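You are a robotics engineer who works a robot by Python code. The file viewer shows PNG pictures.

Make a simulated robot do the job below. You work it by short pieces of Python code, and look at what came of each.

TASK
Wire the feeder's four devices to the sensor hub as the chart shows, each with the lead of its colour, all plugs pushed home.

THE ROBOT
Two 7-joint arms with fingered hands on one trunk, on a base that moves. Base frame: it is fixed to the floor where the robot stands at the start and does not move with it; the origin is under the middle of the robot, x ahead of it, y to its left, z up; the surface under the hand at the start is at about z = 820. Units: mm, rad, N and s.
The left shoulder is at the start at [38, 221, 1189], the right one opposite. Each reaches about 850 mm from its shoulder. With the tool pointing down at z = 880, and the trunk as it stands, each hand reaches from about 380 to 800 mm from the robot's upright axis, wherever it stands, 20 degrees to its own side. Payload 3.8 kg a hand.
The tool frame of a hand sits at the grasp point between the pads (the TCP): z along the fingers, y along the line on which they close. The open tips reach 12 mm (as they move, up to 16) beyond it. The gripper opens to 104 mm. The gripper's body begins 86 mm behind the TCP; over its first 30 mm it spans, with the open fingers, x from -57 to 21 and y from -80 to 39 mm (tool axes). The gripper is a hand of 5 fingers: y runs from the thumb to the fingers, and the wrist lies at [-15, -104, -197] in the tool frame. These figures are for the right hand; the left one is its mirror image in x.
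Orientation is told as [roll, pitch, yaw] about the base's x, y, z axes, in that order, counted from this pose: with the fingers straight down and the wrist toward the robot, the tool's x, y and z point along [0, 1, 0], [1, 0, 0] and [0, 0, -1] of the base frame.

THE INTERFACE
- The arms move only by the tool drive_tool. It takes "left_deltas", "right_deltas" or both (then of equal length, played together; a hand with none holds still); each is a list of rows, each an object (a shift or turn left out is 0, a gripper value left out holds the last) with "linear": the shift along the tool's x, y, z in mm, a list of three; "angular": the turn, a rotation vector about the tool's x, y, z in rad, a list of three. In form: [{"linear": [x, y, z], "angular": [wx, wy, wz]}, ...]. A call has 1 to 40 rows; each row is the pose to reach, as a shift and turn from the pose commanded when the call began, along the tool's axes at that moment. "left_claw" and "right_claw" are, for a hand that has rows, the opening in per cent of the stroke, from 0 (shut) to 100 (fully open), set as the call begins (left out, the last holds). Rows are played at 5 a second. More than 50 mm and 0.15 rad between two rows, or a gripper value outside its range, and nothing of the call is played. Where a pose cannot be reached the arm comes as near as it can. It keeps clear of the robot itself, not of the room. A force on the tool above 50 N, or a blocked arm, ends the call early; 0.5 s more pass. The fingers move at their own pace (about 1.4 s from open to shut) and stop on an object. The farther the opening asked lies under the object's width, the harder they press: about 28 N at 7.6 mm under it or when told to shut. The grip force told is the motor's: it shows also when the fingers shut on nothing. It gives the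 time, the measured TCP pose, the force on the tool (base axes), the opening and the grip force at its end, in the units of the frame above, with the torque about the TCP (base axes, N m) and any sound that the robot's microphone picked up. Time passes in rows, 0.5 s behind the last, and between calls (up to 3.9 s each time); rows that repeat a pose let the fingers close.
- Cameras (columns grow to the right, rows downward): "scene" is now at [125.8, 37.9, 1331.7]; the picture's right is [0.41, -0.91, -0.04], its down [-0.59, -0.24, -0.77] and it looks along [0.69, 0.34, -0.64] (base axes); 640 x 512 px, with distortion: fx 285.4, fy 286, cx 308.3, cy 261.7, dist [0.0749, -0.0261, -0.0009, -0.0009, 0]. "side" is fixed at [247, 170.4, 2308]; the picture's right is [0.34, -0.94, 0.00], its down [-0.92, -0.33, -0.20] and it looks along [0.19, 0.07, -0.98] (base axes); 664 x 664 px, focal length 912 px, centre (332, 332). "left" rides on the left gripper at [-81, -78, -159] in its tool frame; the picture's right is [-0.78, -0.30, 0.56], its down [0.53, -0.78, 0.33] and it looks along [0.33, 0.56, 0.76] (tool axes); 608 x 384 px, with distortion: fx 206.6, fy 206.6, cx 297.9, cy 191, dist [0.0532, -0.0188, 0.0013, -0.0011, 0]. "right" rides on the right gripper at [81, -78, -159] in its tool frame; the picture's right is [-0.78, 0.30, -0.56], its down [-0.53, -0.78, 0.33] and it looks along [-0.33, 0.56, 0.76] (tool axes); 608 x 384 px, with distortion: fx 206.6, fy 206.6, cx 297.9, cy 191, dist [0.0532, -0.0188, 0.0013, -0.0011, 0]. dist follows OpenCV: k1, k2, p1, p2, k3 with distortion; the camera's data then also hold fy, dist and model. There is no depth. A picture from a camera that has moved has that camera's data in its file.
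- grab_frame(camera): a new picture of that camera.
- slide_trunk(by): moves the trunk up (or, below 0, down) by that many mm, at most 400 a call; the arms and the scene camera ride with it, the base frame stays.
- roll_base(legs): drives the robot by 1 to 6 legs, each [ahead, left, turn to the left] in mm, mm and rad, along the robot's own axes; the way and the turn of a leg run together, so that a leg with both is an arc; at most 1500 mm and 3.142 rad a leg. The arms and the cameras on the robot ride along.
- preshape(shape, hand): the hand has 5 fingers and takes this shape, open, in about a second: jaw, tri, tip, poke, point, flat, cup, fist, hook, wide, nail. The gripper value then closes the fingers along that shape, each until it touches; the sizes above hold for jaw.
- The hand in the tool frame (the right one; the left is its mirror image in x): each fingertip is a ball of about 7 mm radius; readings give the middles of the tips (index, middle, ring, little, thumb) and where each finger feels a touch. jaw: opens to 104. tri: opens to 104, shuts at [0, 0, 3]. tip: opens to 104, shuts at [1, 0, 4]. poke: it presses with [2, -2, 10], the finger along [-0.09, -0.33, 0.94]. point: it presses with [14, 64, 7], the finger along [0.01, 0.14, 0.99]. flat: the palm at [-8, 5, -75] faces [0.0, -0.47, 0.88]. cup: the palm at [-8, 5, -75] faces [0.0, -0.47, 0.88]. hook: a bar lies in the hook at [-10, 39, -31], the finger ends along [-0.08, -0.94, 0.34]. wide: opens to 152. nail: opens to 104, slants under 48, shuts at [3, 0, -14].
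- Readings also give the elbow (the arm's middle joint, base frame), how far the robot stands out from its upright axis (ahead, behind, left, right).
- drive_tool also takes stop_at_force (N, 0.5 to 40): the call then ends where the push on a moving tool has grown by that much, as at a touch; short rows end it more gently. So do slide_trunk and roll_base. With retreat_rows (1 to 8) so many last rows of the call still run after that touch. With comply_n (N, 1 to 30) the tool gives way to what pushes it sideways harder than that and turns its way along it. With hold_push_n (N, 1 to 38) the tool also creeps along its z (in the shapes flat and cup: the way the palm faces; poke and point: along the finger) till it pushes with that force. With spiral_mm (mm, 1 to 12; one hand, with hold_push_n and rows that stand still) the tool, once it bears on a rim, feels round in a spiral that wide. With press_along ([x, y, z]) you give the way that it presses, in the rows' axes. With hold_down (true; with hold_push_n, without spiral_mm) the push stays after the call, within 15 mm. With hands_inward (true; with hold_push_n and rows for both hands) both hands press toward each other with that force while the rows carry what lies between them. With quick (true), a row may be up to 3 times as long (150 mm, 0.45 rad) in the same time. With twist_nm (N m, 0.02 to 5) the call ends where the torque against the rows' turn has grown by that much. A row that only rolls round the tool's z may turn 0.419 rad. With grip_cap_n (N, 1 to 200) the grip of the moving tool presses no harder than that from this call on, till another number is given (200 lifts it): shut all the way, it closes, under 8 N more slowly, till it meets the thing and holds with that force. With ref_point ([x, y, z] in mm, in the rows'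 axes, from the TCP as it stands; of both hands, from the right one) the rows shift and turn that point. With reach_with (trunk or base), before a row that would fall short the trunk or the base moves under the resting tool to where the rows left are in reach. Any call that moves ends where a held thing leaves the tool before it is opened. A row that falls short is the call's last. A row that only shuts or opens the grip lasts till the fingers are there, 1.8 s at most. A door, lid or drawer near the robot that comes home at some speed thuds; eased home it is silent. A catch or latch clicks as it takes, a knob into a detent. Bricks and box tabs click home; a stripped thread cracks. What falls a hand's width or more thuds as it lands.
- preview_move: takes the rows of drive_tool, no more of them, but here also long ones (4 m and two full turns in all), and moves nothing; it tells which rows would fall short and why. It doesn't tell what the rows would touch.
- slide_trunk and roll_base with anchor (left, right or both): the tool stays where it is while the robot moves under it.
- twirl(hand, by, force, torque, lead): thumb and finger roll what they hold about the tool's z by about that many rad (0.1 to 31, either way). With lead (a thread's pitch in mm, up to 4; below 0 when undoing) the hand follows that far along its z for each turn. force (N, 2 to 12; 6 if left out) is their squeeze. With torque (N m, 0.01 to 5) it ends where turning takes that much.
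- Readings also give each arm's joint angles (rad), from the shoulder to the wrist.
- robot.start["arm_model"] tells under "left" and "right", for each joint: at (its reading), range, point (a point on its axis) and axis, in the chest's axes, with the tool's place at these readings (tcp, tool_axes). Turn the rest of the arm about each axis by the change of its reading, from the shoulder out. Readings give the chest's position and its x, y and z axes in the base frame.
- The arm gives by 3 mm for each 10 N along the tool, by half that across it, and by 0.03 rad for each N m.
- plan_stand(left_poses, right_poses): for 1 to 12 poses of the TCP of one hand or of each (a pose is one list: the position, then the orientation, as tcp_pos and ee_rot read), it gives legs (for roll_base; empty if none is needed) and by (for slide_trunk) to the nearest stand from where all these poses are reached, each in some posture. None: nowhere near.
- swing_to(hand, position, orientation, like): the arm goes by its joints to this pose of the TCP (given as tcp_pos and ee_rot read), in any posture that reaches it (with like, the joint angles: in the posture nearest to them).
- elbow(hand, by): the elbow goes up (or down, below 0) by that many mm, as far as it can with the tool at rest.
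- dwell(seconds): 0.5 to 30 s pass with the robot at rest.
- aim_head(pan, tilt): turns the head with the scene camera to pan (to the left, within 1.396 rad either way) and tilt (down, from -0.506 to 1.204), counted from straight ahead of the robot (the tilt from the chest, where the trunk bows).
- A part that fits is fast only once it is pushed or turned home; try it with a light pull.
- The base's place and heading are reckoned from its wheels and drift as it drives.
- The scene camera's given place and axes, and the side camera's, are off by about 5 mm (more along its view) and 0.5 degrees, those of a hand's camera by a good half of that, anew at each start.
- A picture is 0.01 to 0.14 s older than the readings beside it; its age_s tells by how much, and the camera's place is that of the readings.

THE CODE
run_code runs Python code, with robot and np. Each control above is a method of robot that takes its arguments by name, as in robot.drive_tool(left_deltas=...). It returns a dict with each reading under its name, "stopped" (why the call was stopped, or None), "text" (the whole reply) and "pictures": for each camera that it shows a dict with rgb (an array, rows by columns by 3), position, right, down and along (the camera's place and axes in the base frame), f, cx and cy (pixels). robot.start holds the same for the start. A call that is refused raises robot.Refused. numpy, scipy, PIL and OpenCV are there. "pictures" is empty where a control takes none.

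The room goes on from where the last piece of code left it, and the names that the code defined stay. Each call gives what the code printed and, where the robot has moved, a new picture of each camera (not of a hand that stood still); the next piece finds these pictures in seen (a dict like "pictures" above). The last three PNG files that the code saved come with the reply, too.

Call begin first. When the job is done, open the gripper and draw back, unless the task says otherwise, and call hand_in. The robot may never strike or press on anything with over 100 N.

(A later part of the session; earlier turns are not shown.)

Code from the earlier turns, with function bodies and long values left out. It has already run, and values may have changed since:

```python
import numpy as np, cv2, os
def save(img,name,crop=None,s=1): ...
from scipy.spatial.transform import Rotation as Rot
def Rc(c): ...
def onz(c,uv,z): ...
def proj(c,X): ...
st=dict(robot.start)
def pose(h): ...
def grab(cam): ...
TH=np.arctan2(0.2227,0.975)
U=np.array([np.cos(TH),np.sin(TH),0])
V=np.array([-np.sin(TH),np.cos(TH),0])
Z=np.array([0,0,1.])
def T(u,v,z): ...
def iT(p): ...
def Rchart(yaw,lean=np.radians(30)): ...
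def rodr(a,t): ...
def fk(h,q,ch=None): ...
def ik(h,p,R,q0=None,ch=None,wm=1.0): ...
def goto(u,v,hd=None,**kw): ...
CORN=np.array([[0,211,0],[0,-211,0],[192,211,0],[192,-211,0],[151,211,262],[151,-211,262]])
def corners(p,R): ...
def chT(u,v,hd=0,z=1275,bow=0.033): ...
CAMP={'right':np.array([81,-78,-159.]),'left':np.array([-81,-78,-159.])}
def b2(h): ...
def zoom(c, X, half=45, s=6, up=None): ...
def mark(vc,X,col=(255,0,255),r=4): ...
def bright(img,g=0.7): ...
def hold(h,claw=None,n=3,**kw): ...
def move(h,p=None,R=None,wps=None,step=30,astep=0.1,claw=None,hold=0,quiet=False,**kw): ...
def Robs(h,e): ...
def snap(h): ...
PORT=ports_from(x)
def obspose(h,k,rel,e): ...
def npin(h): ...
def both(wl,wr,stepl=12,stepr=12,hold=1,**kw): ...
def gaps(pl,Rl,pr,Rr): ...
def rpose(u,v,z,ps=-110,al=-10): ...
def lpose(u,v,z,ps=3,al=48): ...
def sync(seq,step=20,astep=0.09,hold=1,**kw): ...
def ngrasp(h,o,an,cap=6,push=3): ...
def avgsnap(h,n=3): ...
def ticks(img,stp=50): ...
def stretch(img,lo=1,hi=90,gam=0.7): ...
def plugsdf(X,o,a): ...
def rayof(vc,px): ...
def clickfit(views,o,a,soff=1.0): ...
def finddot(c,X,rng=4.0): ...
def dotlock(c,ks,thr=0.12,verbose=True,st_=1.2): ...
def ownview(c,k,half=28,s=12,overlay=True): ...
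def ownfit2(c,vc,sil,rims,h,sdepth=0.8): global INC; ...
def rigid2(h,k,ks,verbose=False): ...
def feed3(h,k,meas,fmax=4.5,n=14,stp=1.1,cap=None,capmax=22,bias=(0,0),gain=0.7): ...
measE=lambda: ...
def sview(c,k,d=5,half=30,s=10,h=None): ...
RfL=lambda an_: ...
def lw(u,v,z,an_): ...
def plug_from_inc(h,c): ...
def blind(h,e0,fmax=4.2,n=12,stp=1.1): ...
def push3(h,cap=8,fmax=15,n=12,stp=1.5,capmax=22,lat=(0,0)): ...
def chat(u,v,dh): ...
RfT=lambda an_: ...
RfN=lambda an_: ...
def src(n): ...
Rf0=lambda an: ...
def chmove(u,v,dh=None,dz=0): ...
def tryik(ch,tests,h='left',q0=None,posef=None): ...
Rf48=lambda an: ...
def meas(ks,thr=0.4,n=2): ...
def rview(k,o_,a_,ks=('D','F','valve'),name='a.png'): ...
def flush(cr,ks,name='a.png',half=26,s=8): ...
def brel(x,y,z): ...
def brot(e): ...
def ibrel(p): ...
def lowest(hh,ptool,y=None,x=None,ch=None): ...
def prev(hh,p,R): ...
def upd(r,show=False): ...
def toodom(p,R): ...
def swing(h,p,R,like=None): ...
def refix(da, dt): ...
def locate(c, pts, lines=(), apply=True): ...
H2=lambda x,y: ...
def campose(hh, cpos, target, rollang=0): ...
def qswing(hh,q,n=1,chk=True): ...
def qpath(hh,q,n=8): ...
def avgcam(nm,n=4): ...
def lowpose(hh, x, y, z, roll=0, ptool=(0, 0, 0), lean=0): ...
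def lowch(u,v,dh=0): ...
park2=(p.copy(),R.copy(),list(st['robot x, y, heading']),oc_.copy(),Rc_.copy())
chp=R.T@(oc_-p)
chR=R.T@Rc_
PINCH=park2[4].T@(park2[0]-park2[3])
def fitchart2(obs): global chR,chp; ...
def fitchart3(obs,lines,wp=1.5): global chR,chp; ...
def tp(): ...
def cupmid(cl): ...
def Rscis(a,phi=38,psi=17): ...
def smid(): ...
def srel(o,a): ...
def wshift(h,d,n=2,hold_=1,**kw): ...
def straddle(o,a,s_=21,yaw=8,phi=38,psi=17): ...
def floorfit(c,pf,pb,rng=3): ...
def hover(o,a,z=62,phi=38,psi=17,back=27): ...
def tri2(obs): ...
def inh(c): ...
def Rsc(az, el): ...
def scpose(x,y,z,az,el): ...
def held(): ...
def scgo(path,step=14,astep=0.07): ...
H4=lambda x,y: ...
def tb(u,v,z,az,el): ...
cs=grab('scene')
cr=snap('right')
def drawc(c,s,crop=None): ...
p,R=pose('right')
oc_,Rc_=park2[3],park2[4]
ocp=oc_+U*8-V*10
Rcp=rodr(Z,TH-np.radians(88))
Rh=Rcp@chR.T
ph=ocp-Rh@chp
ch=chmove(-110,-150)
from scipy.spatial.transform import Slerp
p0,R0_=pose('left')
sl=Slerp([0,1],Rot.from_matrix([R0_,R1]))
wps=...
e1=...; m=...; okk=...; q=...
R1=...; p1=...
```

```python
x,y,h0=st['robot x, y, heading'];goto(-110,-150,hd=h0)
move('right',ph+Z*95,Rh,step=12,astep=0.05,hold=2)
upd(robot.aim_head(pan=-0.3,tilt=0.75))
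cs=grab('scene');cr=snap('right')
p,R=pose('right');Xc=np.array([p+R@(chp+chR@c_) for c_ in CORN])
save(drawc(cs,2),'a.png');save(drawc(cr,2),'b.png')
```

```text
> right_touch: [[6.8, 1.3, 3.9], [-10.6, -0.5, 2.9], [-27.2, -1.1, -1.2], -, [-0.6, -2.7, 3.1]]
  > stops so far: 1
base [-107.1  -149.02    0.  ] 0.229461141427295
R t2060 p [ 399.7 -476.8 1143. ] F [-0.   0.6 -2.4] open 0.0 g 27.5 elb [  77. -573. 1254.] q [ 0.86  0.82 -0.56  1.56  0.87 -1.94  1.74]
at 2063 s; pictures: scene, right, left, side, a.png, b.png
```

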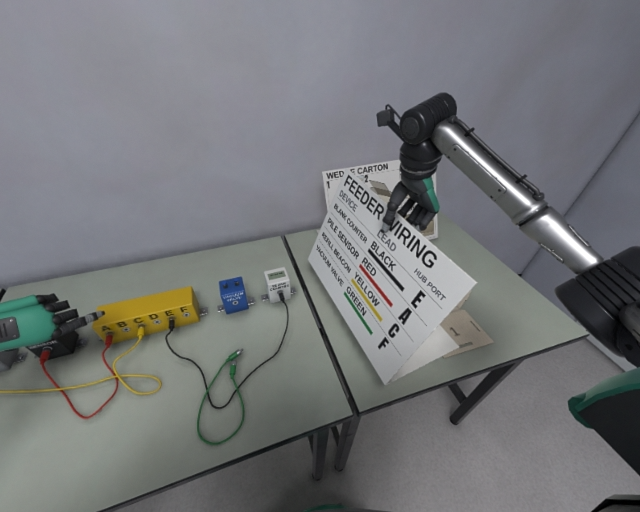

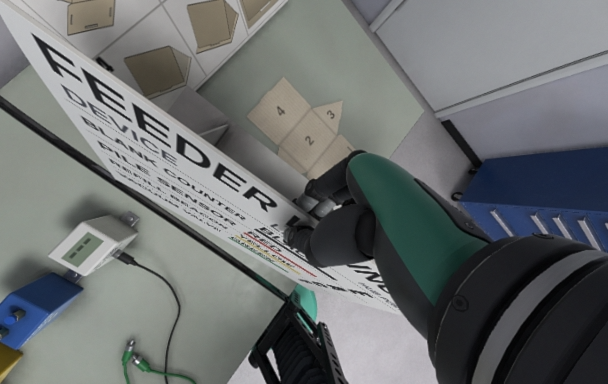

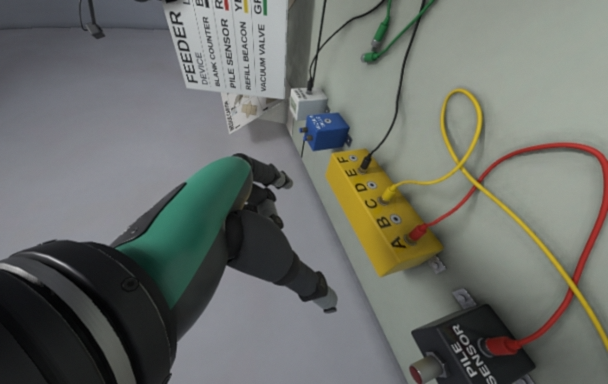

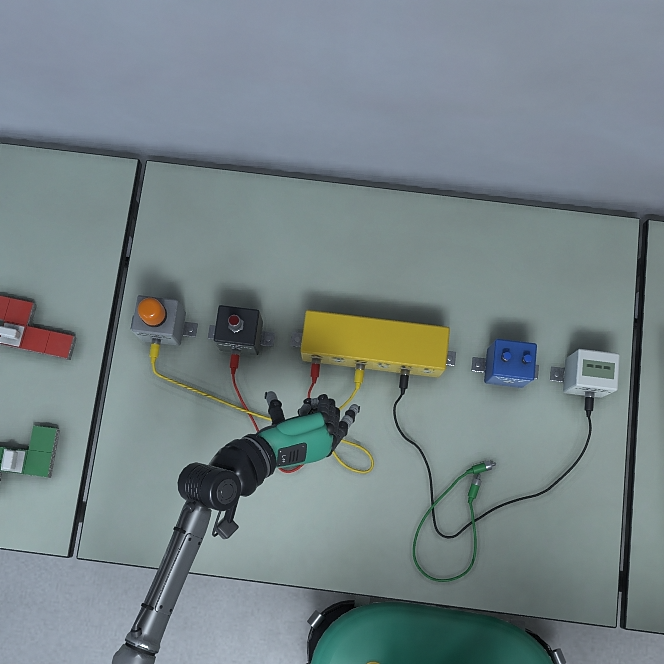

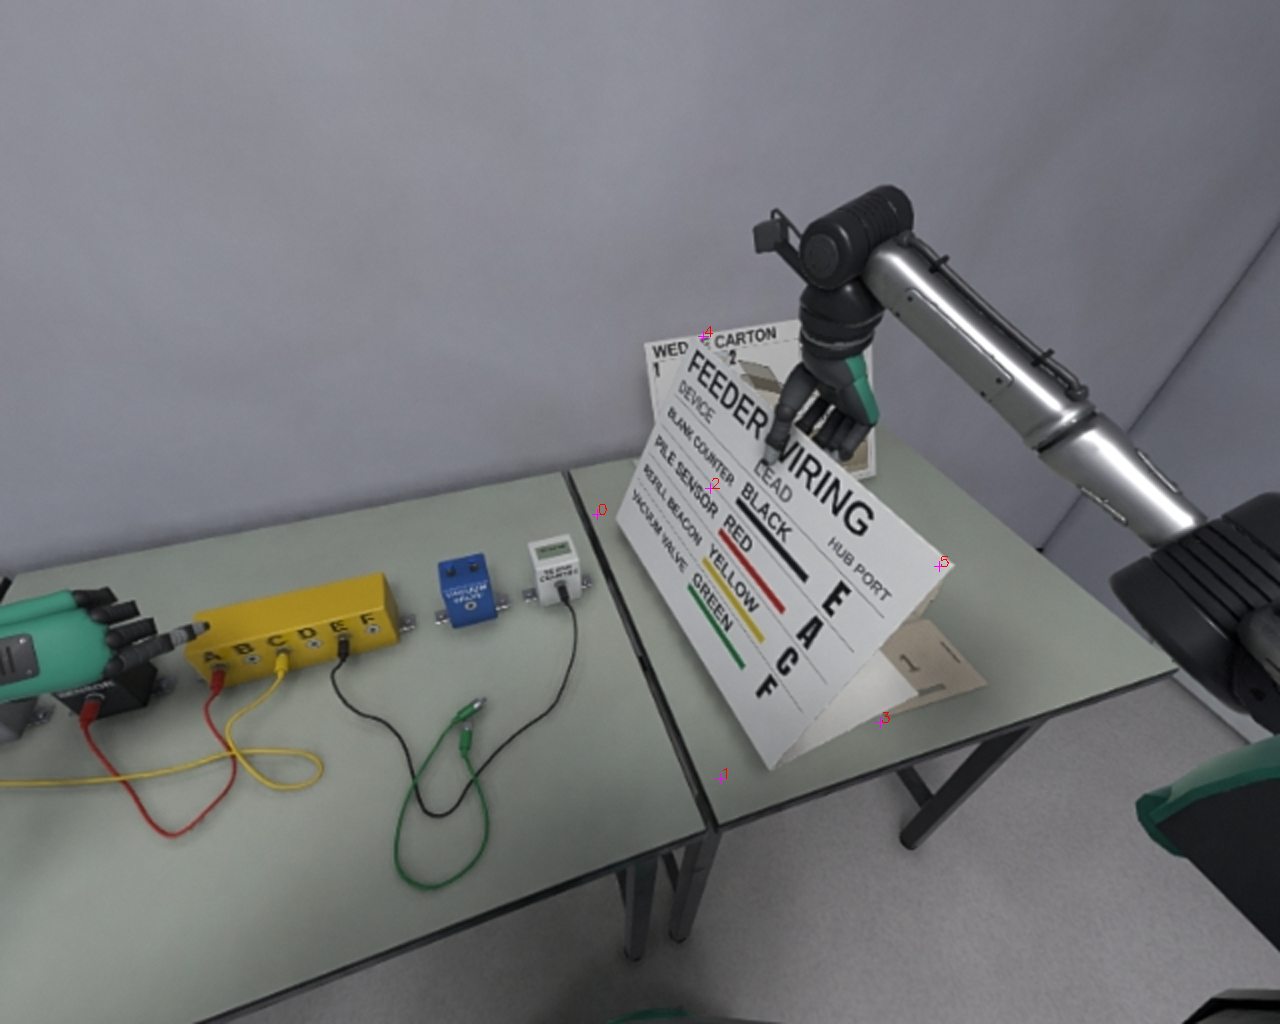

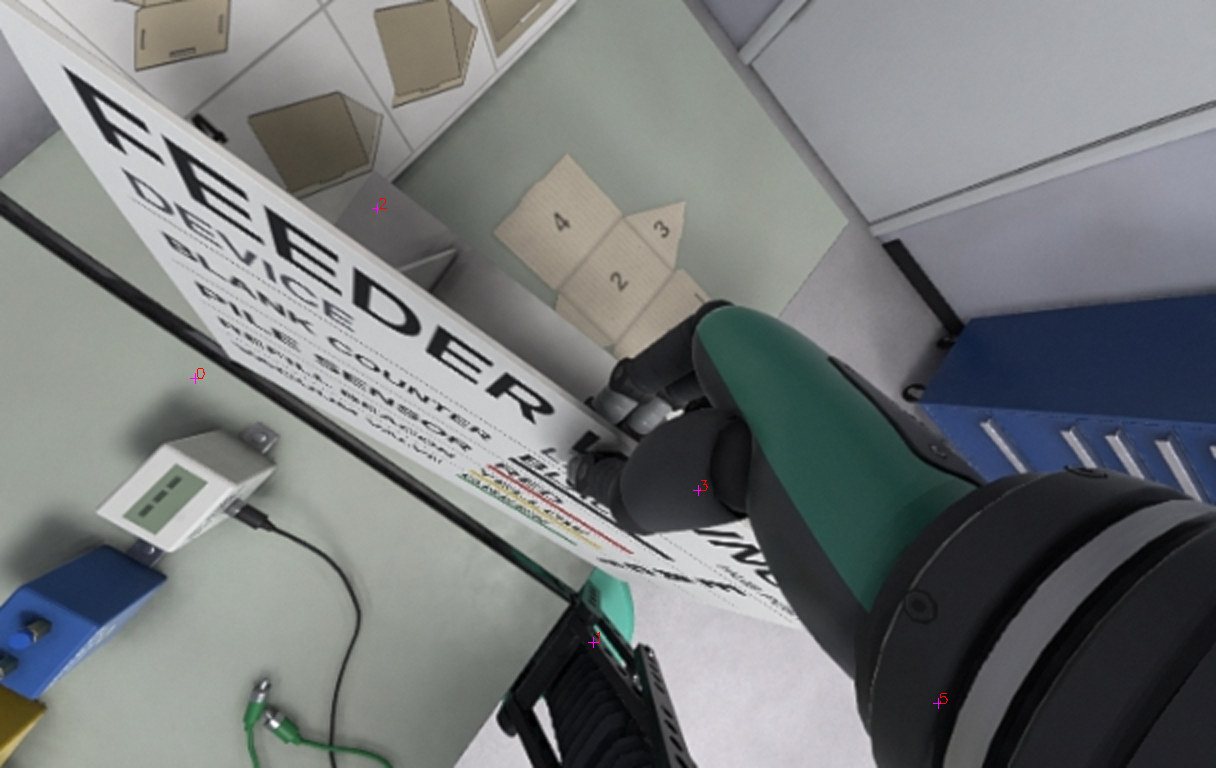

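```python
fitchart2([(cs,0,H2(616,521)),(cs,1,H2(771,770)),(cs,3,H2(918,694)),(cs,4,H2(692,337)),(cs,5,H2(955,566)),(cr,0,H2(230,360)),(cr,2,H2(375,173))])
for nm,px in (('blank FR',(987,685)),('blank R',(925,619)),('FRmid',(704,829)),('FLright',(720,828)),('gapback',(566,472))): print(nm,iT(onz(cs,H2(*px),821)).round())
for nm,px in (('4 tip',(494,232)),('4 top',(568,153)),('wing L',(557,305)),('carton chart foot',(390,183)),('cc foot2',(560,20))): print(nm,iT(onz(cr,H2(*px),821)).round())
```

```text
res [-2.5 -1.  -1.   0.5 -0.5 -1.  -1.7 -2.  -0.1 -1.8  1.1 -0.   0.2 -0.1 -1.3 -0.7 -0.7]
rpy [  1.2  -9.4 -83.3]
[[ 602. -359.  903.]
 [ 184. -410.  894.]
 [ 624. -547.  934.]
 [ 206. -598.  925.]
 [ 609. -465. 1186.]
 [ 190. -516. 1177.]]
blank FR [ 231. -767.  821.]
blank R [ 345. -763.  821.]
FRmid [ 173. -338.  821.]
FLright [ 169. -355.  821.]
gapback [ 843. -339.  821.]
4 tip [ 548. -616.  821.]
4 top [ 552. -753.  821.]
wing L [ 439. -607.  821.]
carton chart foot [ 654. -573.  821.]
cc foot2 [ 661. -860.  821.]
at 2063 s; pictures: none, as the robot has not moved
```

```python
def landchart(oc,Rc_w,lift=30):
    # put the chart's front edge on its line, then pivot the foot down about that edge
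    p,R=pose('right');Rx=R@chR
    e=Rx[:,1];w_=Rc_w[:,1];v=np.cross(e,w_);Rfix=rodr(v,np.arctan2(np.linalg.norm(v),e@w_)) if np.linalg.norm(v)>1e-6 else np.eye(3)
    R1=Rfix@R;p1=oc-R1@chp;pin=R.T@(p+R@(chp+chR@PINCH)-p)
    pfin=oc+Rc_w@PINCH-R1@pin
    return p1,R1,pfin
p1,R1,pfin=landchart(ocp,Rcp);print(iT(p1),iT(pfin))
move('right',p1+Z*30,R1,step=8,astep=0.025,hold=1)
r=move('right',p1-Z*6,R1,step=3,stop_at_force=1.5)
print(corners(*pose('right')).tolist())
cs=grab('scene');cr=snap('right');p,R=pose('right');Xc=np.array([p+R@(chp+chR@c_) for c_ in CORN]);save(drawc(cs,2),'a.png',crop=(400,200,1200,900))
```

```text
[ 399.62 -435.12 1064.83] [ 400.96 -473.33 1046.53]
R t2067 p [ 398.7 -433.9 1094.9] F [ 0.5 -0.3 -3.1] open 0.0 g 28.0 elb [  81. -560. 1235.] q [ 0.83  0.76 -0.67  1.57  0.85 -1.89  1.93]
STOPPED: stopped in row 12 (right hand): the force on the tool changed by as much as was asked; the commanded pose now lies on the row's line, as far along as the tool got
R t2070 p [ 400.7 -435.3 1067.6] F [ 0.3  0.4 -3. ] open 0.0 g 27.5 elb [  77. -556. 1227.] q [ 0.79  0.76 -0.68  1.54  0.83 -1.83  1.92]
[[608.0, -334.0, 824.0], [186.0, -349.0, 823.0], [615.0, -524.0, 854.0], [193.0, -538.0, 854.0], [611.0, -442.0, 1107.0], [190.0, -456.0, 1106.0]]
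at 2071 s; pictures: scene, right, side, a.png
```

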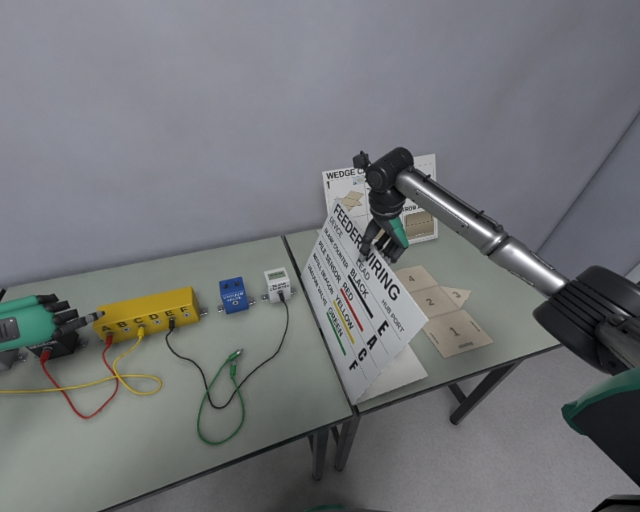

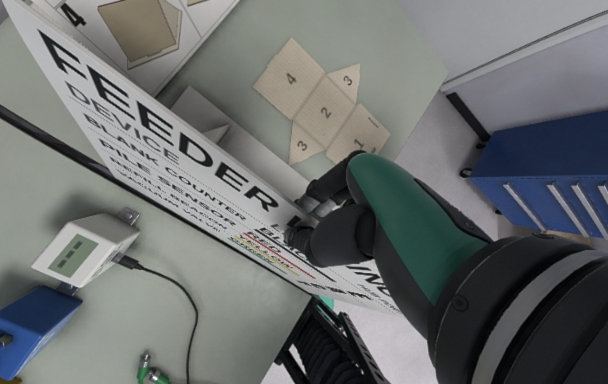

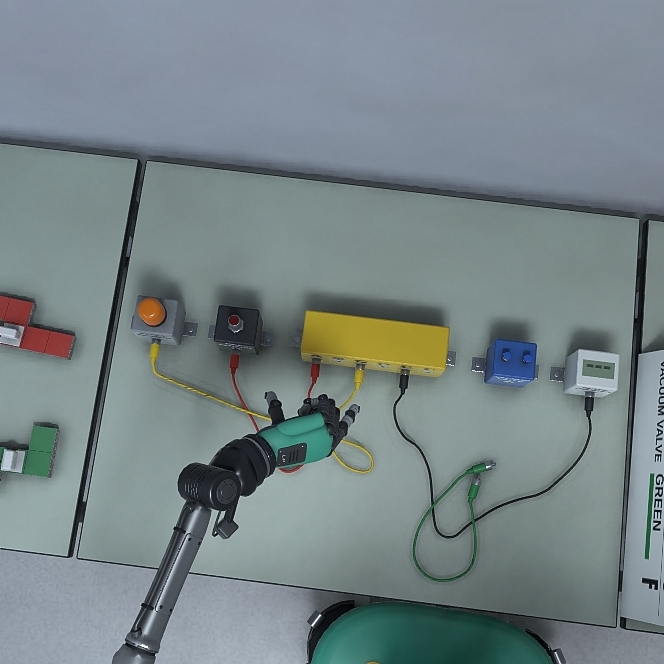

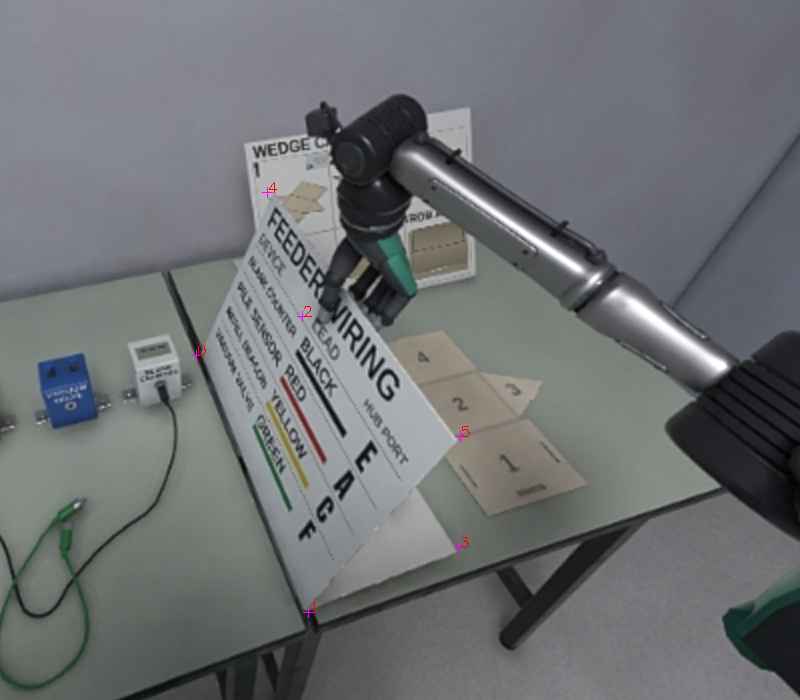

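```python
wt=iT(onz(cr,(290,165),821));print('wing tip',wt.round())
if wt[1]<-548:
    p,R=pose('right')
    move('right',p-Z*3,R,step=1.5,quiet=True)
    r=move('right',wps=[((p-Z*3+pfin)/2+Z*1,R),(pfin,R)],step=3,stop_at_force=6,hold=1)
    cs=grab('scene');p,R=pose('right');Xc=np.array([ocp+Rcp@c_ for c_ in CORN]);save(drawc(cs,2),'a.png',crop=(400,200,1200,900))
```

```text
wing tip [ 396. -540.  821.]
at 2071 s; pictures: none, as the robot has not moved
```

```python
ocp=ocp+V*16;pfin=pfin+V*16;p1=p1+V*16
p,R=pose('right')
move('right',wps=[(p+Z*7,R),(p1+Z*9,R)],step=4,quiet=True,hold=2)
move('right',p1-Z*1,R,step=2,stop_at_force=4)
p,R=pose('right')
r=move('right',wps=[((p+pfin)/2+Z*1,R),(pfin,R)],step=3,stop_at_force=6,hold=1)
cs=grab('scene');p,R=pose('right');Xc=np.array([ocp+Rcp@c_ for c_ in CORN]);save(drawc(cs,2),'a.png',crop=(400,200,1200,900))
```

```text
STOPPED: stopped in row 5 (right hand): the force on the tool changed by as much as was asked; the commanded pose now lies on the row's line, as far along as the tool got
R t2077 p [ 400.1 -419.2 1067.4] F [ 0.4 -1.  -1.9] open 0.0 g 28.3 elb [  78. -553. 1224.] q [ 0.79  0.73 -0.68  1.56  0.81 -1.85  1.95]
STOPPED: stopped in row 10 (right hand): the force on the tool changed by as much as was asked; the commanded pose now lies on the row's line, as far along as the tool got
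R t2080 p [ 401.  -438.8 1060.7] F [-0.  -1.1  2.7] open 0.0 g 28.2 elb [  75. -557. 1227.] q [ 0.77  0.76 -0.67  1.54  0.82 -1.81  1.9 ]
at 2081 s; pictures: scene, right, side, a.png
```

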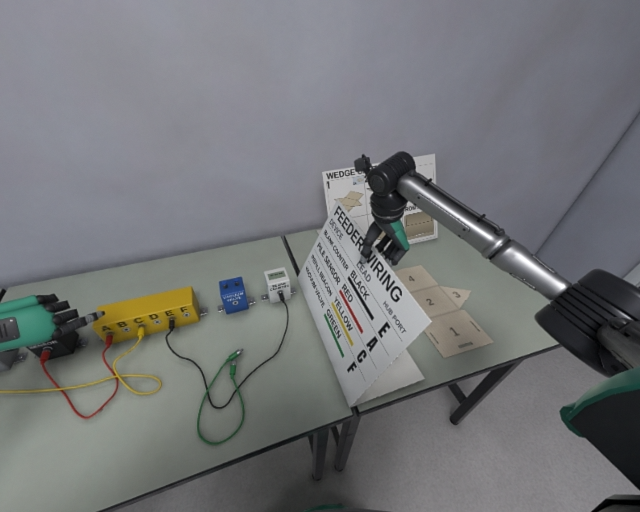

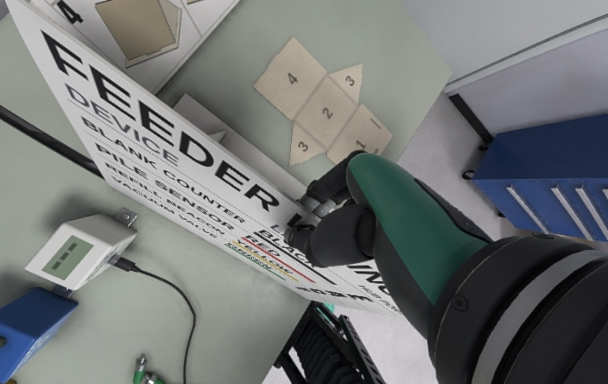

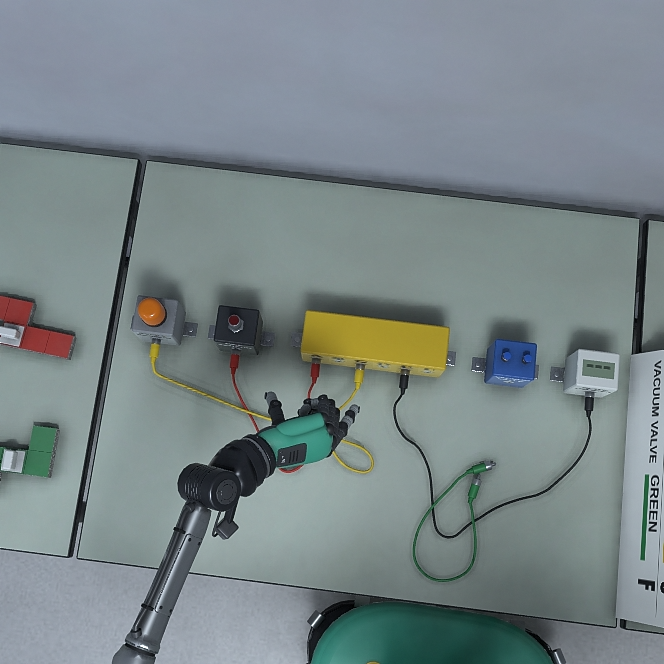

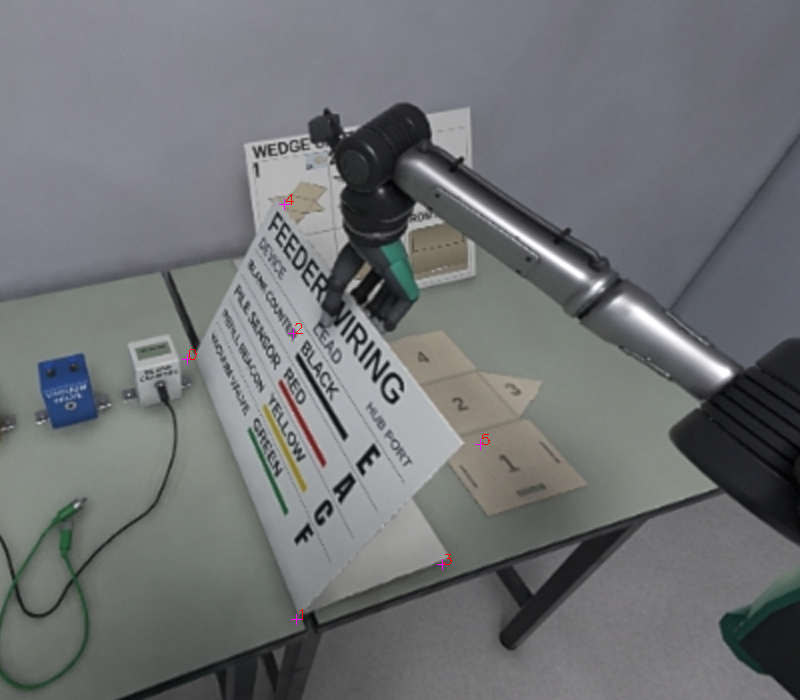

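```python
p,R=pose('right')
r=move('right',wps=[(p-V*13-Z*4,R),(p-V*26-Z*11.5,R)],step=2.5,stop_at_force=8,hold=1)
cs=grab('scene');save(drawc(cs,2),'a.png',crop=(400,200,1200,900))
print(st['right_wrist_force'])
```

```text
R t2086 p [ 400.1 -463.4 1050. ] F [1.2 0.6 5.1] open 0.0 g 27.7 elb [  66. -565. 1226.] q [ 0.75  0.79 -0.65  1.5   0.83 -1.77  1.85]
[1.0642461340988334, 0.8230310845014834, 5.1]
at 2087 s; pictures: scene, right, side, a.png
```

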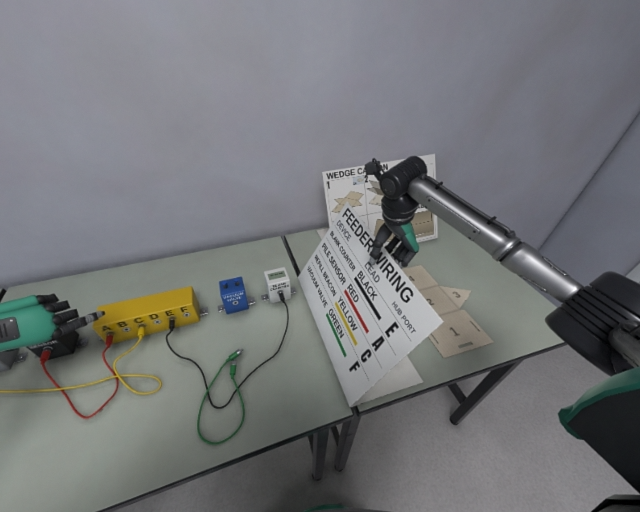

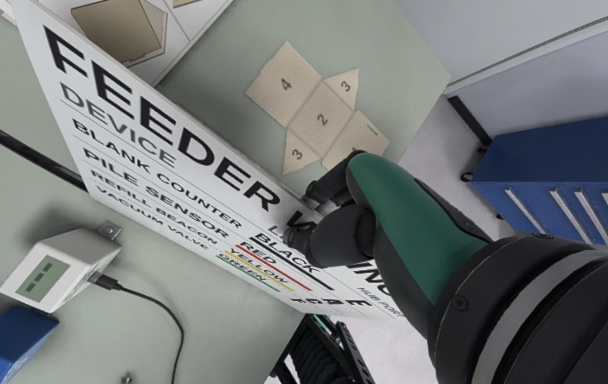

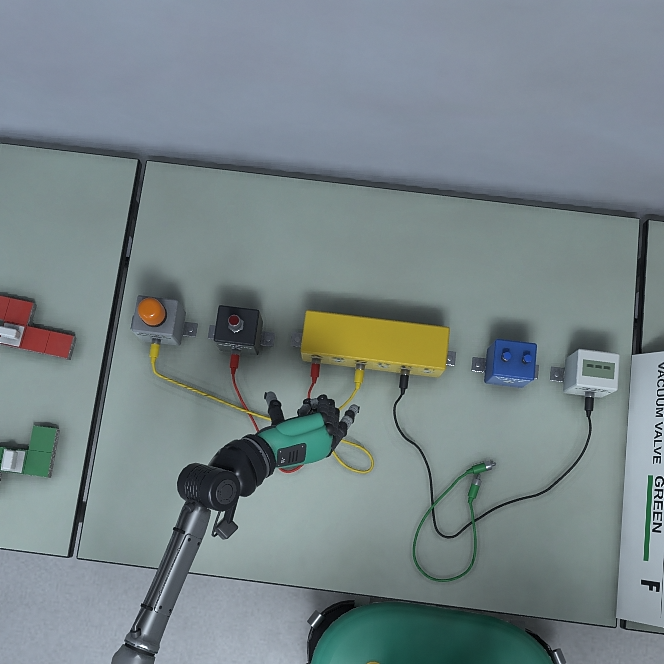

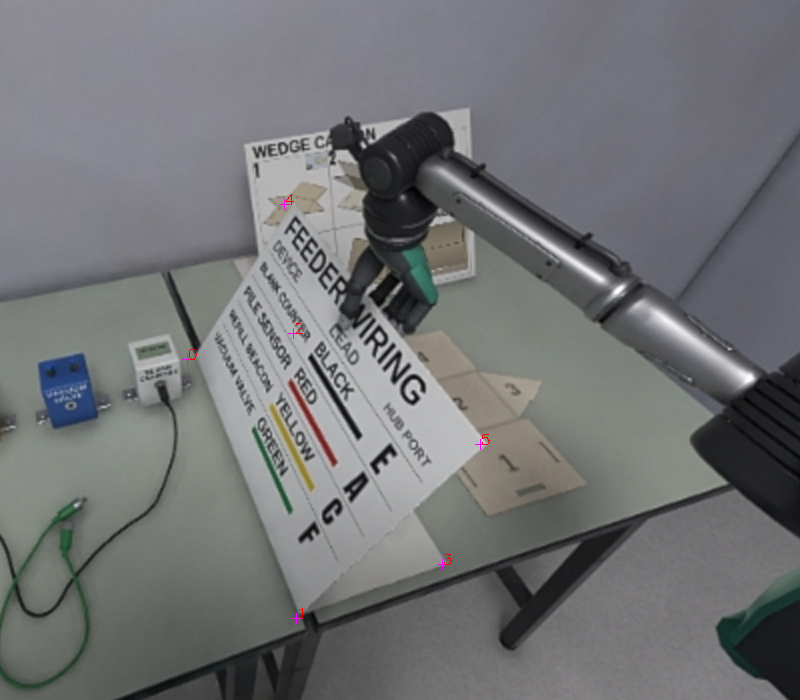

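```python
p,R=pose('right')
r=wshift('right',Z*1.5,n=1)
r=hold('right',claw=55,n=6);print(r.get('right_touch'),st['right_opening'])
park3=(*pose('right'),list(st['robot x, y, heading']),list(st['right_joint angles']))
up=Rcp@np.array([0.5,0,0.866])
r=move('right',p+up*70,R,step=8,stop_at_force=3)
r=move('right',p+up*70+Z*50,R,step=15,stop_at_force=3)
cs=grab('scene');save(drawc(cs,2),'a.png',crop=(400,200,1200,900))
```

```text
None 56.1
R t2097 p [ 400.5 -498.2 1107.9] F [ 0.2  1.  -1.2] open 56.1 g 0.0 elb [  68. -577. 1250.] q [ 0.83  0.85 -0.59  1.5   0.87 -1.87  1.78]
R t2100 p [ 403.1 -499.5 1161.4] F [-0.1  0.3  0.5] open 56.1 g 0.0 elb [  78. -590. 1284.] q [ 1.    0.91 -0.71  1.5   1.   -1.91  1.8 ]
at 2101 s; pictures: scene, right, side, a.png
```

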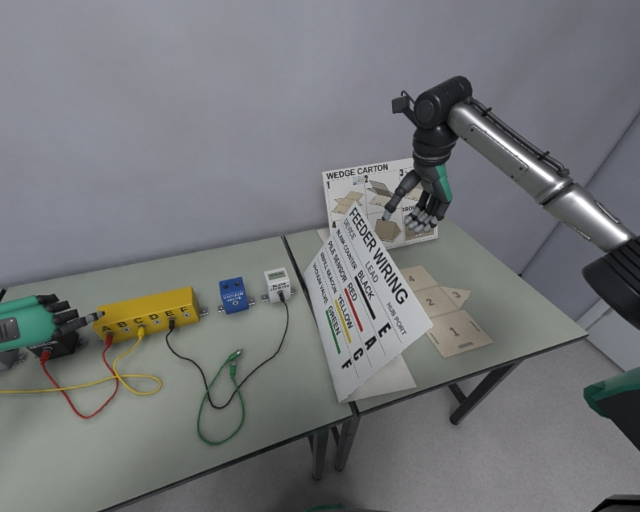

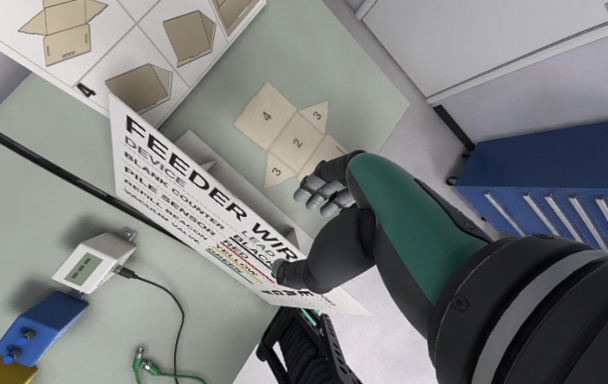

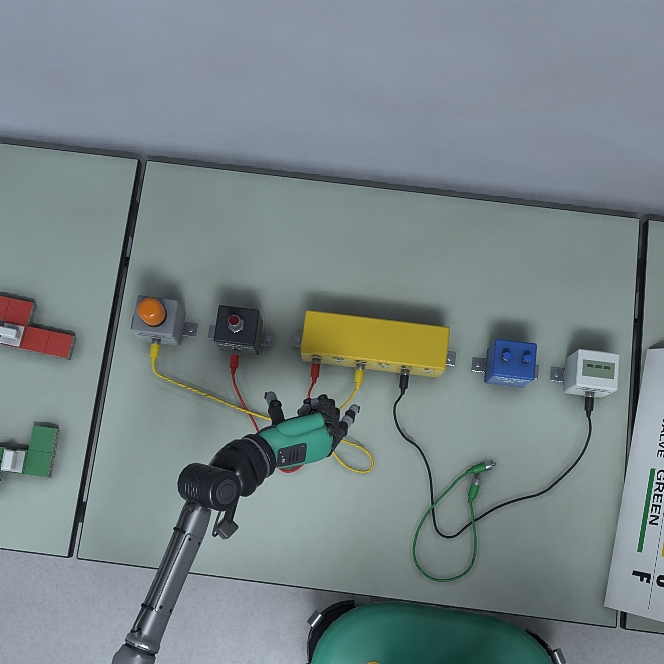

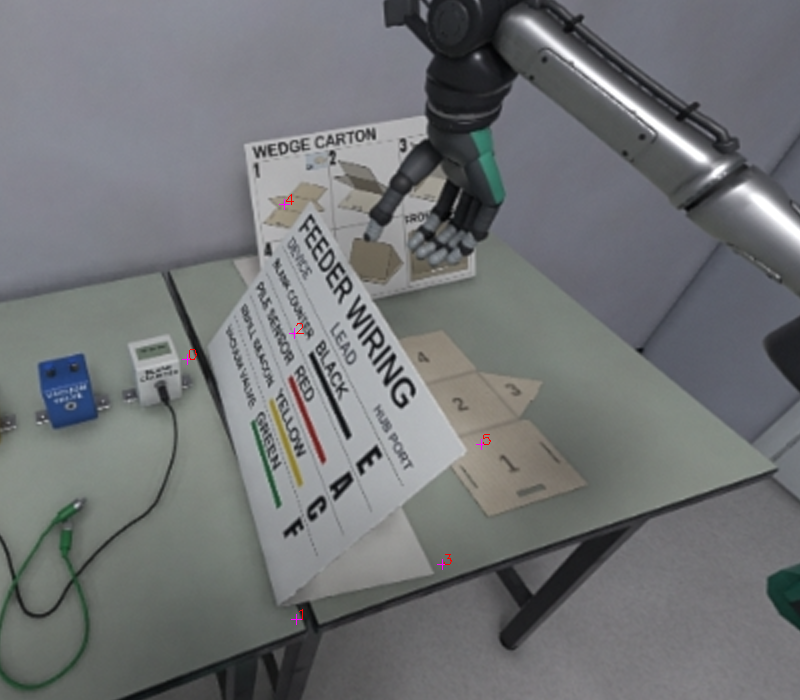

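```python
HP=np.array([[x_,y_,z_] for x_ in (-58,28) for y_ in (-52,41) for z_ in (-129,-70,-12)]+[[-15+dx,-104+dy,-197+dz] for dx,dy,dz in [(50,0,0),(-50,0,0),(0,45,0),(0,-45,0),(0,0,45),(0,0,-45)]]+[[81+dx,-78+dy,-159+dz] for dx,dy,dz in [(25,0,0),(0,25,0),(0,-25,0),(0,0,25),(0,0,-25)]],float)
def clearance(p,R,vmax,hh='right'):
    P=np.array([iT(x_) for x_ in p+(HP*[1 if hh=='right' else -1,1,1])@R.T])
    d_t=P[:,2]-830
    d_b=np.maximum(495-P[:,0],P[:,2]-930)
    d_c=np.maximum((P[:,1]+305)*0.866+(P[:,2]-820)*0.5,np.maximum(P[:,2]-1085,170-P[:,0]))
    d_l=vmax-P[:,1]
    return min(d_t.min(),d_b.min(),d_c.min(),d_l.min())
crr=snap('right');CR0=crr['tR'].T@Rc(crr)
def campx(p,R,X):
    c_=dict(crr);c_['position']=p+R@CAMP['right'];M=R@CR0;c_['right'],c_['down'],c_['along']=M.T
    return proj(c_,X),(X-c_['position'])@M[:,2]
def findobs(k,vmax,ch,n=6000,seed=0):
    rs=np.random.RandomState(seed);out=[]
    for i in range(n):
        e=(rs.uniform(0,110),rs.uniform(-60,20),rs.uniform(-60,40));rel=(rs.uniform(-170,-20),rs.uniform(-230,-100),rs.uniform(0,160))
        p,R=obspose('right',k,rel,e);q,dep=campx(p,R,PORT[k]-U*15)
        if dep<50 or not(40<q[0]<560 and 35<q[1]<350) or not (q[0]<250 or q[1]<110):continue
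        cl=clearance(p,R,vmax)
        if cl<22:continue
        d=np.array(rel);D=np.linalg.norm(d);out.append((D+1.0*abs(d[2]-40)+0.5*abs(d[0]+70),e,rel,q,cl))
    out.sort(key=lambda t:t[0]);res=[]
    for sc,e,rel,q,cl in out[:14]:
        p,R=obspose('right',k,rel,e);qq,e1,e2,m=ik('right',p,R,np.array([0.6,0.8,-0.5,1.6,1.5,-0.8,0]),ch,wm=0.3);el=iT(fk('right',qq,ch)[2][3])
        print(round(sc),np.round(e),np.round(rel),q.round(),round(cl),qq.round(2),round(e1,1),round(m,2),el.round());res.append((e,rel,qq))
    return res
res=findobs('F',-75,chT(-125,-130))
```

```text
367 [ 56. -34. -42.] [ -79. -213.  137.] [232. 147.] 25 [ 1.04  0.25 -1.03  0.76  0.33 -0.    0.01] 0.0 0.65 [ 148. -399. 1133.]
380 [ 62. -45. -46.] [ -97. -184.  150.] [202. 164.] 55 [ 0.96  0.27 -0.95  0.91  0.86  0.13 -0.55] 0.0 0.67 [ 135. -405. 1114.]
399 [ 78. -44. -37.] [ -98. -220.  144.] [ 40. 136.] 24 [ 1.26  0.13 -1.65  0.39  0.4   0.66  0.57] 0.0 0.35 [ 170. -359. 1172.]
417 [ 34. -57. -21.] [-133. -185.  152.] [126. 186.] 44 [ 0.57  0.13 -0.4   1.18  0.72  0.03 -0.61] 0.0 0.53 [  68. -377. 1038.]
419 [ 78. -29. -50.] [-162. -201.  126.] [133. 103.] 23 [ 1.    0.47 -1.24  1.22  0.43  0.   -0.11] 0.0 0.87 [ 125. -459. 1128.]
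442 [ 86. -12. -49.] [-122. -227.  155.] [184.  68.] 30 [ 1.06  0.3  -1.04  0.95  1.55 -0.44 -1.58] 0.0 0.7 [ 148. -414. 1139.]
456 [ 89. -24. -59.] [-137. -224.  157.] [93. 73.] 25 [ 0.9   0.38 -0.88  1.18  1.78 -0.3  -1.87] 0.0 0.78 [ 120. -437. 1107.]
460 [ 60. -21. -42.] [-164. -186.  158.] [126.  51.] 34 [ 0.91  0.43 -1.02  1.33  0.33 -0.46 -0.1 ] 0.0 0.83 [ 117. -450. 1109.]
at 2103 s; pictures: none, as the robot has not moved
```

```python
def findobs2(k,vmax,ch,n=40000,seed=1,top=40):
    rs=np.random.RandomState(seed);out=[];Rs_=Rot.random(n,random_state=seed).as_matrix()
    for i in range(n):
        R=Rs_[i]
        if (R@[0,0.47,0.88])@U<0.25 or (R@[0,0.47,0.88])[2]>0.3:continue
        for j in range(3):
            rel=np.array((rs.uniform(-170,-20),rs.uniform(-210,-90),rs.uniform(0,110)));cp=PORT[k]+T(*rel);p=cp-R@CAMP['right']
            y_=(R@CR0).T@(PORT[k]-U*15-cp)
            if y_[2]<30:continue
            q=np.array([297.9,191])+206.6*y_[:2]/y_[2]
            if not(50<q[0]<550 and 40<q[1]<345) or not (q[0]<215 and q[1]<190 or q[1]<115 or q[0]>400):continue
            cl=clearance(p,R,vmax)
            if cl<22:continue
            out.append((np.linalg.norm(rel)+abs(rel[2]-35)+0.5*abs(rel[0]+70),p,R,rel,q,cl))
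    out.sort(key=lambda t:t[0]);res=[]
    for sc,p,R,rel,q,cl in out[:top]:
        qq,e1,e2,m=ik('right',p,R,np.array([0.8,0.6,-0.8,1.3,0.8,-0.3,0]),ch,wm=0.3);P=fk('right',qq,ch)[2];el=iT(P[3])
        fa=np.array([iT(P[3]+(P[5]-P[3])*t) for t in np.linspace(0,1,8)]);dc=np.maximum((fa[:,1]+305)*0.866+(fa[:,2]-820)*0.5,np.maximum(fa[:,2]-1085,175-fa[:,0])).min()
        if e1<1 and m>0.2 and dc>70: print(len(res),round(sc),np.round(rel),q.round(),round(cl),qq.round(2),round(m,2),'el',el.round(),'wr',iT(P[5]).round(),'tcp',iT(p).round(),round(dc));res.append((p-PORT[k],R,qq))
    return res
res=findobs2('F',-75,chT(-125,-110))
```

```text
at 2103 s; pictures: none, as the robot has not moved
```

```python
upd(robot.preshape(shape='fist',hand='right'))
EO=(62,-45,-46);RELO=(-130,-175,165)
pO,RO=obspose('right','F',RELO,EO);print(iT(pO))
wps=[(T(360,-330,1170),Robs('right',(-40,-20,0))),(T(380,-260,1130),Robs('right',(10,-35,-20))),(pO+Z*130-U*60-V*60,RO)]
q=np.array(st['right_joint angles']);okk=True
for p1,R1 in wps:
    q,e1,e2,m=ik('right',p1,R1,q,wm=0.3);P=fk('right',q)[2];print(q.round(2),round(e1,1),round(m,2),iT(P[3]).round(),iT(P[5]).round());okk&=e1<1 and m>0.1
if okk:
    for p1,R1 in wps:
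        r=move('right',p1,R1,step=25,astep=0.12,stop_at_force=None) if False else move('right',p1,R1,step=25,astep=0.12)
        if r['stopped'] or r['short']:break
```

```text
[ 598.39 -168.89 1048.58]
[ 1.63  0.74 -1.78  2.12  0.63 -1.89  2.01] 0.0 0.12 [ 134. -547. 1377.] [ 224. -235. 1320.]
[ 1.21  0.79 -1.69  2.18 -0.16 -1.51  1.42] 0.0 0.33 [ 110. -557. 1288.] [ 179. -241. 1226.]
[ 1.03  0.75 -1.32  1.62 -0.75 -0.4   1.41] 0.0 0.89 [ 103. -549. 1257.] [ 339. -325. 1209.]
R t2110 p [ 359.8 -329.  1168.5] F [-0.6 -0.1  0.6] open 96.0 g 0.1 elb [ 126. -548. 1304.] q [ 1.27  0.75 -1.42  2.12  0.39 -2.01  1.79]
R t2112 p [ 379.6 -259.9 1132.4] F [0.  0.7 0.1] open 96.0 g 0.1 elb [ 123. -552. 1314.] q [ 1.34  0.78 -1.81  2.19 -0.1  -1.53  1.5 ]
R t2115 p [ 540.  -230.3 1177.1] F [ 1.2 -0.2  0.4] open 96.0 g 0.1 elb [ 126. -551. 1327.] q [ 1.42  0.75 -1.83  1.62 -0.82 -0.58  1.79]
at 2115 s; pictures: scene, right, side
```

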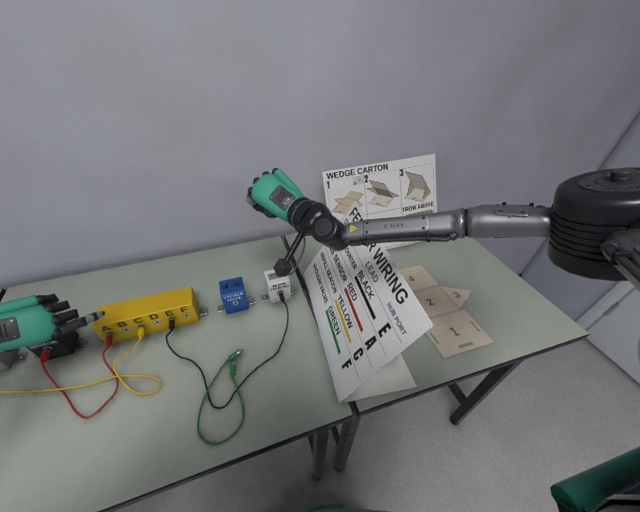

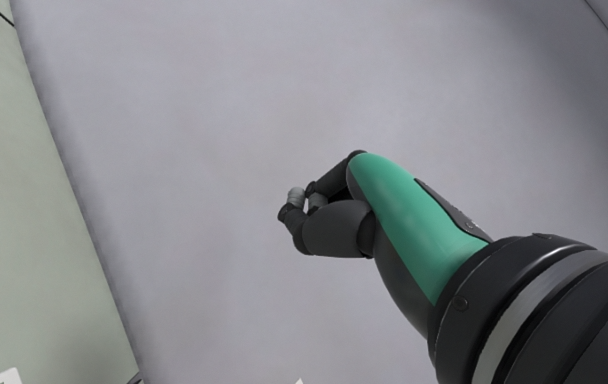

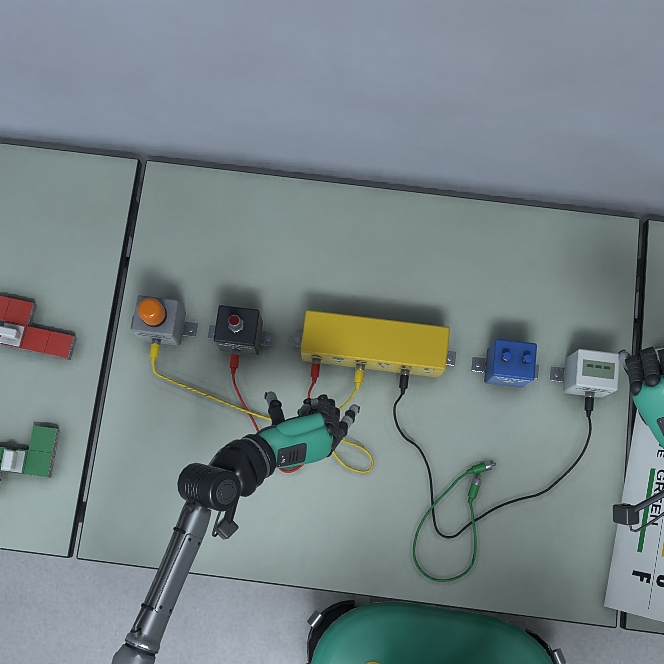

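```python
def findobs3(k,vmax,ch,n=9000,seed=1,top=25):
    rs=np.random.RandomState(seed);out=[]
    for i in range(n):
        e=(rs.uniform(-10,120),rs.uniform(-50,40),rs.uniform(-50,50));R=Robs('right',e)
        for j in range(4):
            rel=np.array((rs.uniform(-260,-20),rs.uniform(-280,-90),rs.uniform(40,260)));cp=PORT[k]+T(*rel);p=cp-R@CAMP['right']
            y_=(R@CR0).T@(PORT[k]-U*15-cp)
            if y_[2]<30:continue
            q=np.array([297.9,191])+206.6*y_[:2]/y_[2]
            if not(50<q[0]<550 and 40<q[1]<345) or not (q[0]<250 or q[1]<115):continue
            cl=clearance(p,R,vmax)
            if cl<22:continue
            out.append((np.linalg.norm(rel)+0.5*abs(rel[2]-35)+0.3*abs(rel[0]+70),e,p,R,rel,q,cl))
    out.sort(key=lambda t:t[0]);res=[];print(len(out))
    for sc,e,p,R,rel,q,cl in out[:top]:
        qq,e1,e2,m=ik('right',p,R,np.array([1.0,0.7,-1.2,1.6,0.5,-1.0,0]),ch,wm=0.3);P=fk('right',qq,ch)[2];el=iT(P[3])
        fa=np.array([iT(P[3]+(P[5]-P[3])*t) for t in np.linspace(0,1,8)]);dc=np.maximum((fa[:,1]+305)*0.866+(fa[:,2]-820)*0.5,np.maximum(fa[:,2]-1085,175-fa[:,0])).min()
        if e1<1 and m>0.2 and dc>70: print(len(res),round(sc),np.round(e),np.round(rel),q.round(),round(cl),qq.round(2),round(m,2),'el',el.round(),'tcp',iT(p).round(),round(dc));res.append((e,rel,qq))
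    return res
print(CR0.round(2))
res=findobs3('F',-75,chT(-125,-80))
```

```text
[[-0.78 -0.53 -0.33]
 [ 0.3  -0.78  0.55]
 [-0.55  0.33  0.76]]
1021
0 353 [ 80. -23. -42.] [-105. -223.  147.] [139.  71.] 25 [ 1.11  0.33 -1.1   0.74  2.23 -0.47 -1.99] 0.63 el [ 152. -371. 1151.] tcp [ 611. -153.  985.] 108
1 367 [ 87. -17. -45.] [ -86. -254.  148.] [172.  51.] 28 [ 1.15  0.18 -0.81  0.45  1.97 -0.73 -2.18] 0.42 el [ 165. -332. 1164.] tcp [ 622. -166.  984.] 139
2 371 [ 65. -18. -30.] [ -85. -202.  189.] [102.  58.] 36 [ 1.18  0.19 -0.94  0.57  1.61 -0.56 -1.4 ] 0.54 el [ 167. -334. 1170.] tcp [ 629. -165.  986.] 150
3 373 [ 35.  -1. -16.] [ -65. -141.  227.] [66. 63.] 36 [ 1.29  0.09 -1.1   0.47  0.99 -0.78 -0.34] 0.44 el [ 178. -301. 1197.] tcp [ 605. -190.  963.] 192
4 374 [ 80. -23. -45.] [-123. -237.  144.] [153.  69.] 29 [ 1.04  0.46 -1.08  0.96  2.12 -0.39 -1.91] 0.74 el [ 134. -406. 1140.] tcp [ 594. -169.  990.] 72
5 378 [ 47. -16. -16.] [ -83. -188.  204.] [74. 79.] 26 [ 1.17  0.24 -0.98  0.64  1.32 -0.57 -0.79] 0.61 el [ 164. -345. 1166.] tcp [ 618. -185.  967.] 138
6 382 [ 91. -47. -44.] [-127. -264.  127.] [103. 164.] 31 [ 1.05  0.37 -1.08  0.63 -0.21  0.86  0.68] 0.6 el [ 141. -383. 1137.] tcp [ 574. -159. 1009.] 74
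7 384 [ 44. -26. -14.] [-101. -167.  210.] [ 57. 147.] 37 [ 1.15  0.37 -1.16  0.91  1.28 -0.37 -0.45] 0.77 el [ 153. -381. 1160.] tcp [ 608. -158.  989.] 104
8 387 [ 33. -35.  -0.] [-104. -164.  213.] [ 53. 226.] 30 [ 1.07  0.38 -1.1   0.93  1.48 -0.24 -0.48] 0.78 el [ 143. -385. 1143.] tcp [ 605. -143.  993.] 92
9 388 [ 26. -19.  -3.] [ -84. -125.  239.] [ 63. 205.] 22 [ 1.15  0.29 -1.09  0.89  0.87 -0.56  0.13] 0.69 el [ 159. -359. 1160.] tcp [ 603. -144.  984.] 124
10 393 [ 24. -33.  13.] [ -80. -175.  224.] [ 56. 262.] 27 [ 1.08  0.27 -0.96  0.7   1.79 -0.36 -0.75] 0.67 el [ 153. -355. 1145.] tcp [ 618. -146.  986.] 119
at 2115 s; pictures: none, as the robot has not moved
```

```python
EO=(44,-26,-14);RELO=(-110,-175,215)
pO,RO=obspose('right','F',RELO,EO)
move('right',pO+Z*190-V*90-U*20,RO,step=25,astep=0.1)
move('left',*lpose(300,90,1090,0,48),step=25,quiet=True)
x,y,h0=st['robot x, y, heading'];goto(-128,-85,hd=h0)
r=upd(robot.slide_trunk(by=-95));print(st['chest position']);b2('left');b2('right')
upd(robot.aim_head(pan=0.0,tilt=0.8))
cl=avgsnap('left',2);cr=avgsnap('right',2);cs=grab('scene')
ims=[]
for c_ in (cl,cr):
    vc=zoom(c_,PORT['F']+V*10,160,2.2);vc['rgb']=bright(vc['rgb'],0.9);mark(vc,[PORT[k_] for k_ in ('B','D','F','valve')]);ims.append(vc['rgb'])
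save(np.hstack(ims),'a.png')
```

```text
R t2119 p [ 578.7 -253.8 1182.5] F [-0.8  0.2  0.1] open 96.0 g 0.1 elb [ 155. -494. 1442.] q [ 1.93  0.5  -2.35  1.3   0.14 -0.01  1.7 ]
  > stops so far: 1
base [-131.6   -85.27    0.  ] 0.229461141427295
[-127.50224848920351, -116.98929324252136, 1272.9]
L t2125 p [292.4 154.9 988. ] F [ 0.7 -0.5 -0.4] open 94.3 g 0.1 elb [ -89.  426. 1275.] q [ 0.12  1.63 -0.58  2.24  1.81 -0.15 -1.63]
R t2125 p [ 558.1 -189.3 1089.8] F [0.7 0.2 0.4] open 96.0 g 0.0 elb [ 141. -439. 1347.] q [ 1.98  0.54 -2.33  1.36  0.57 -0.04  1.24]
at 2129 s; pictures: scene, right, left, side, a.png
```

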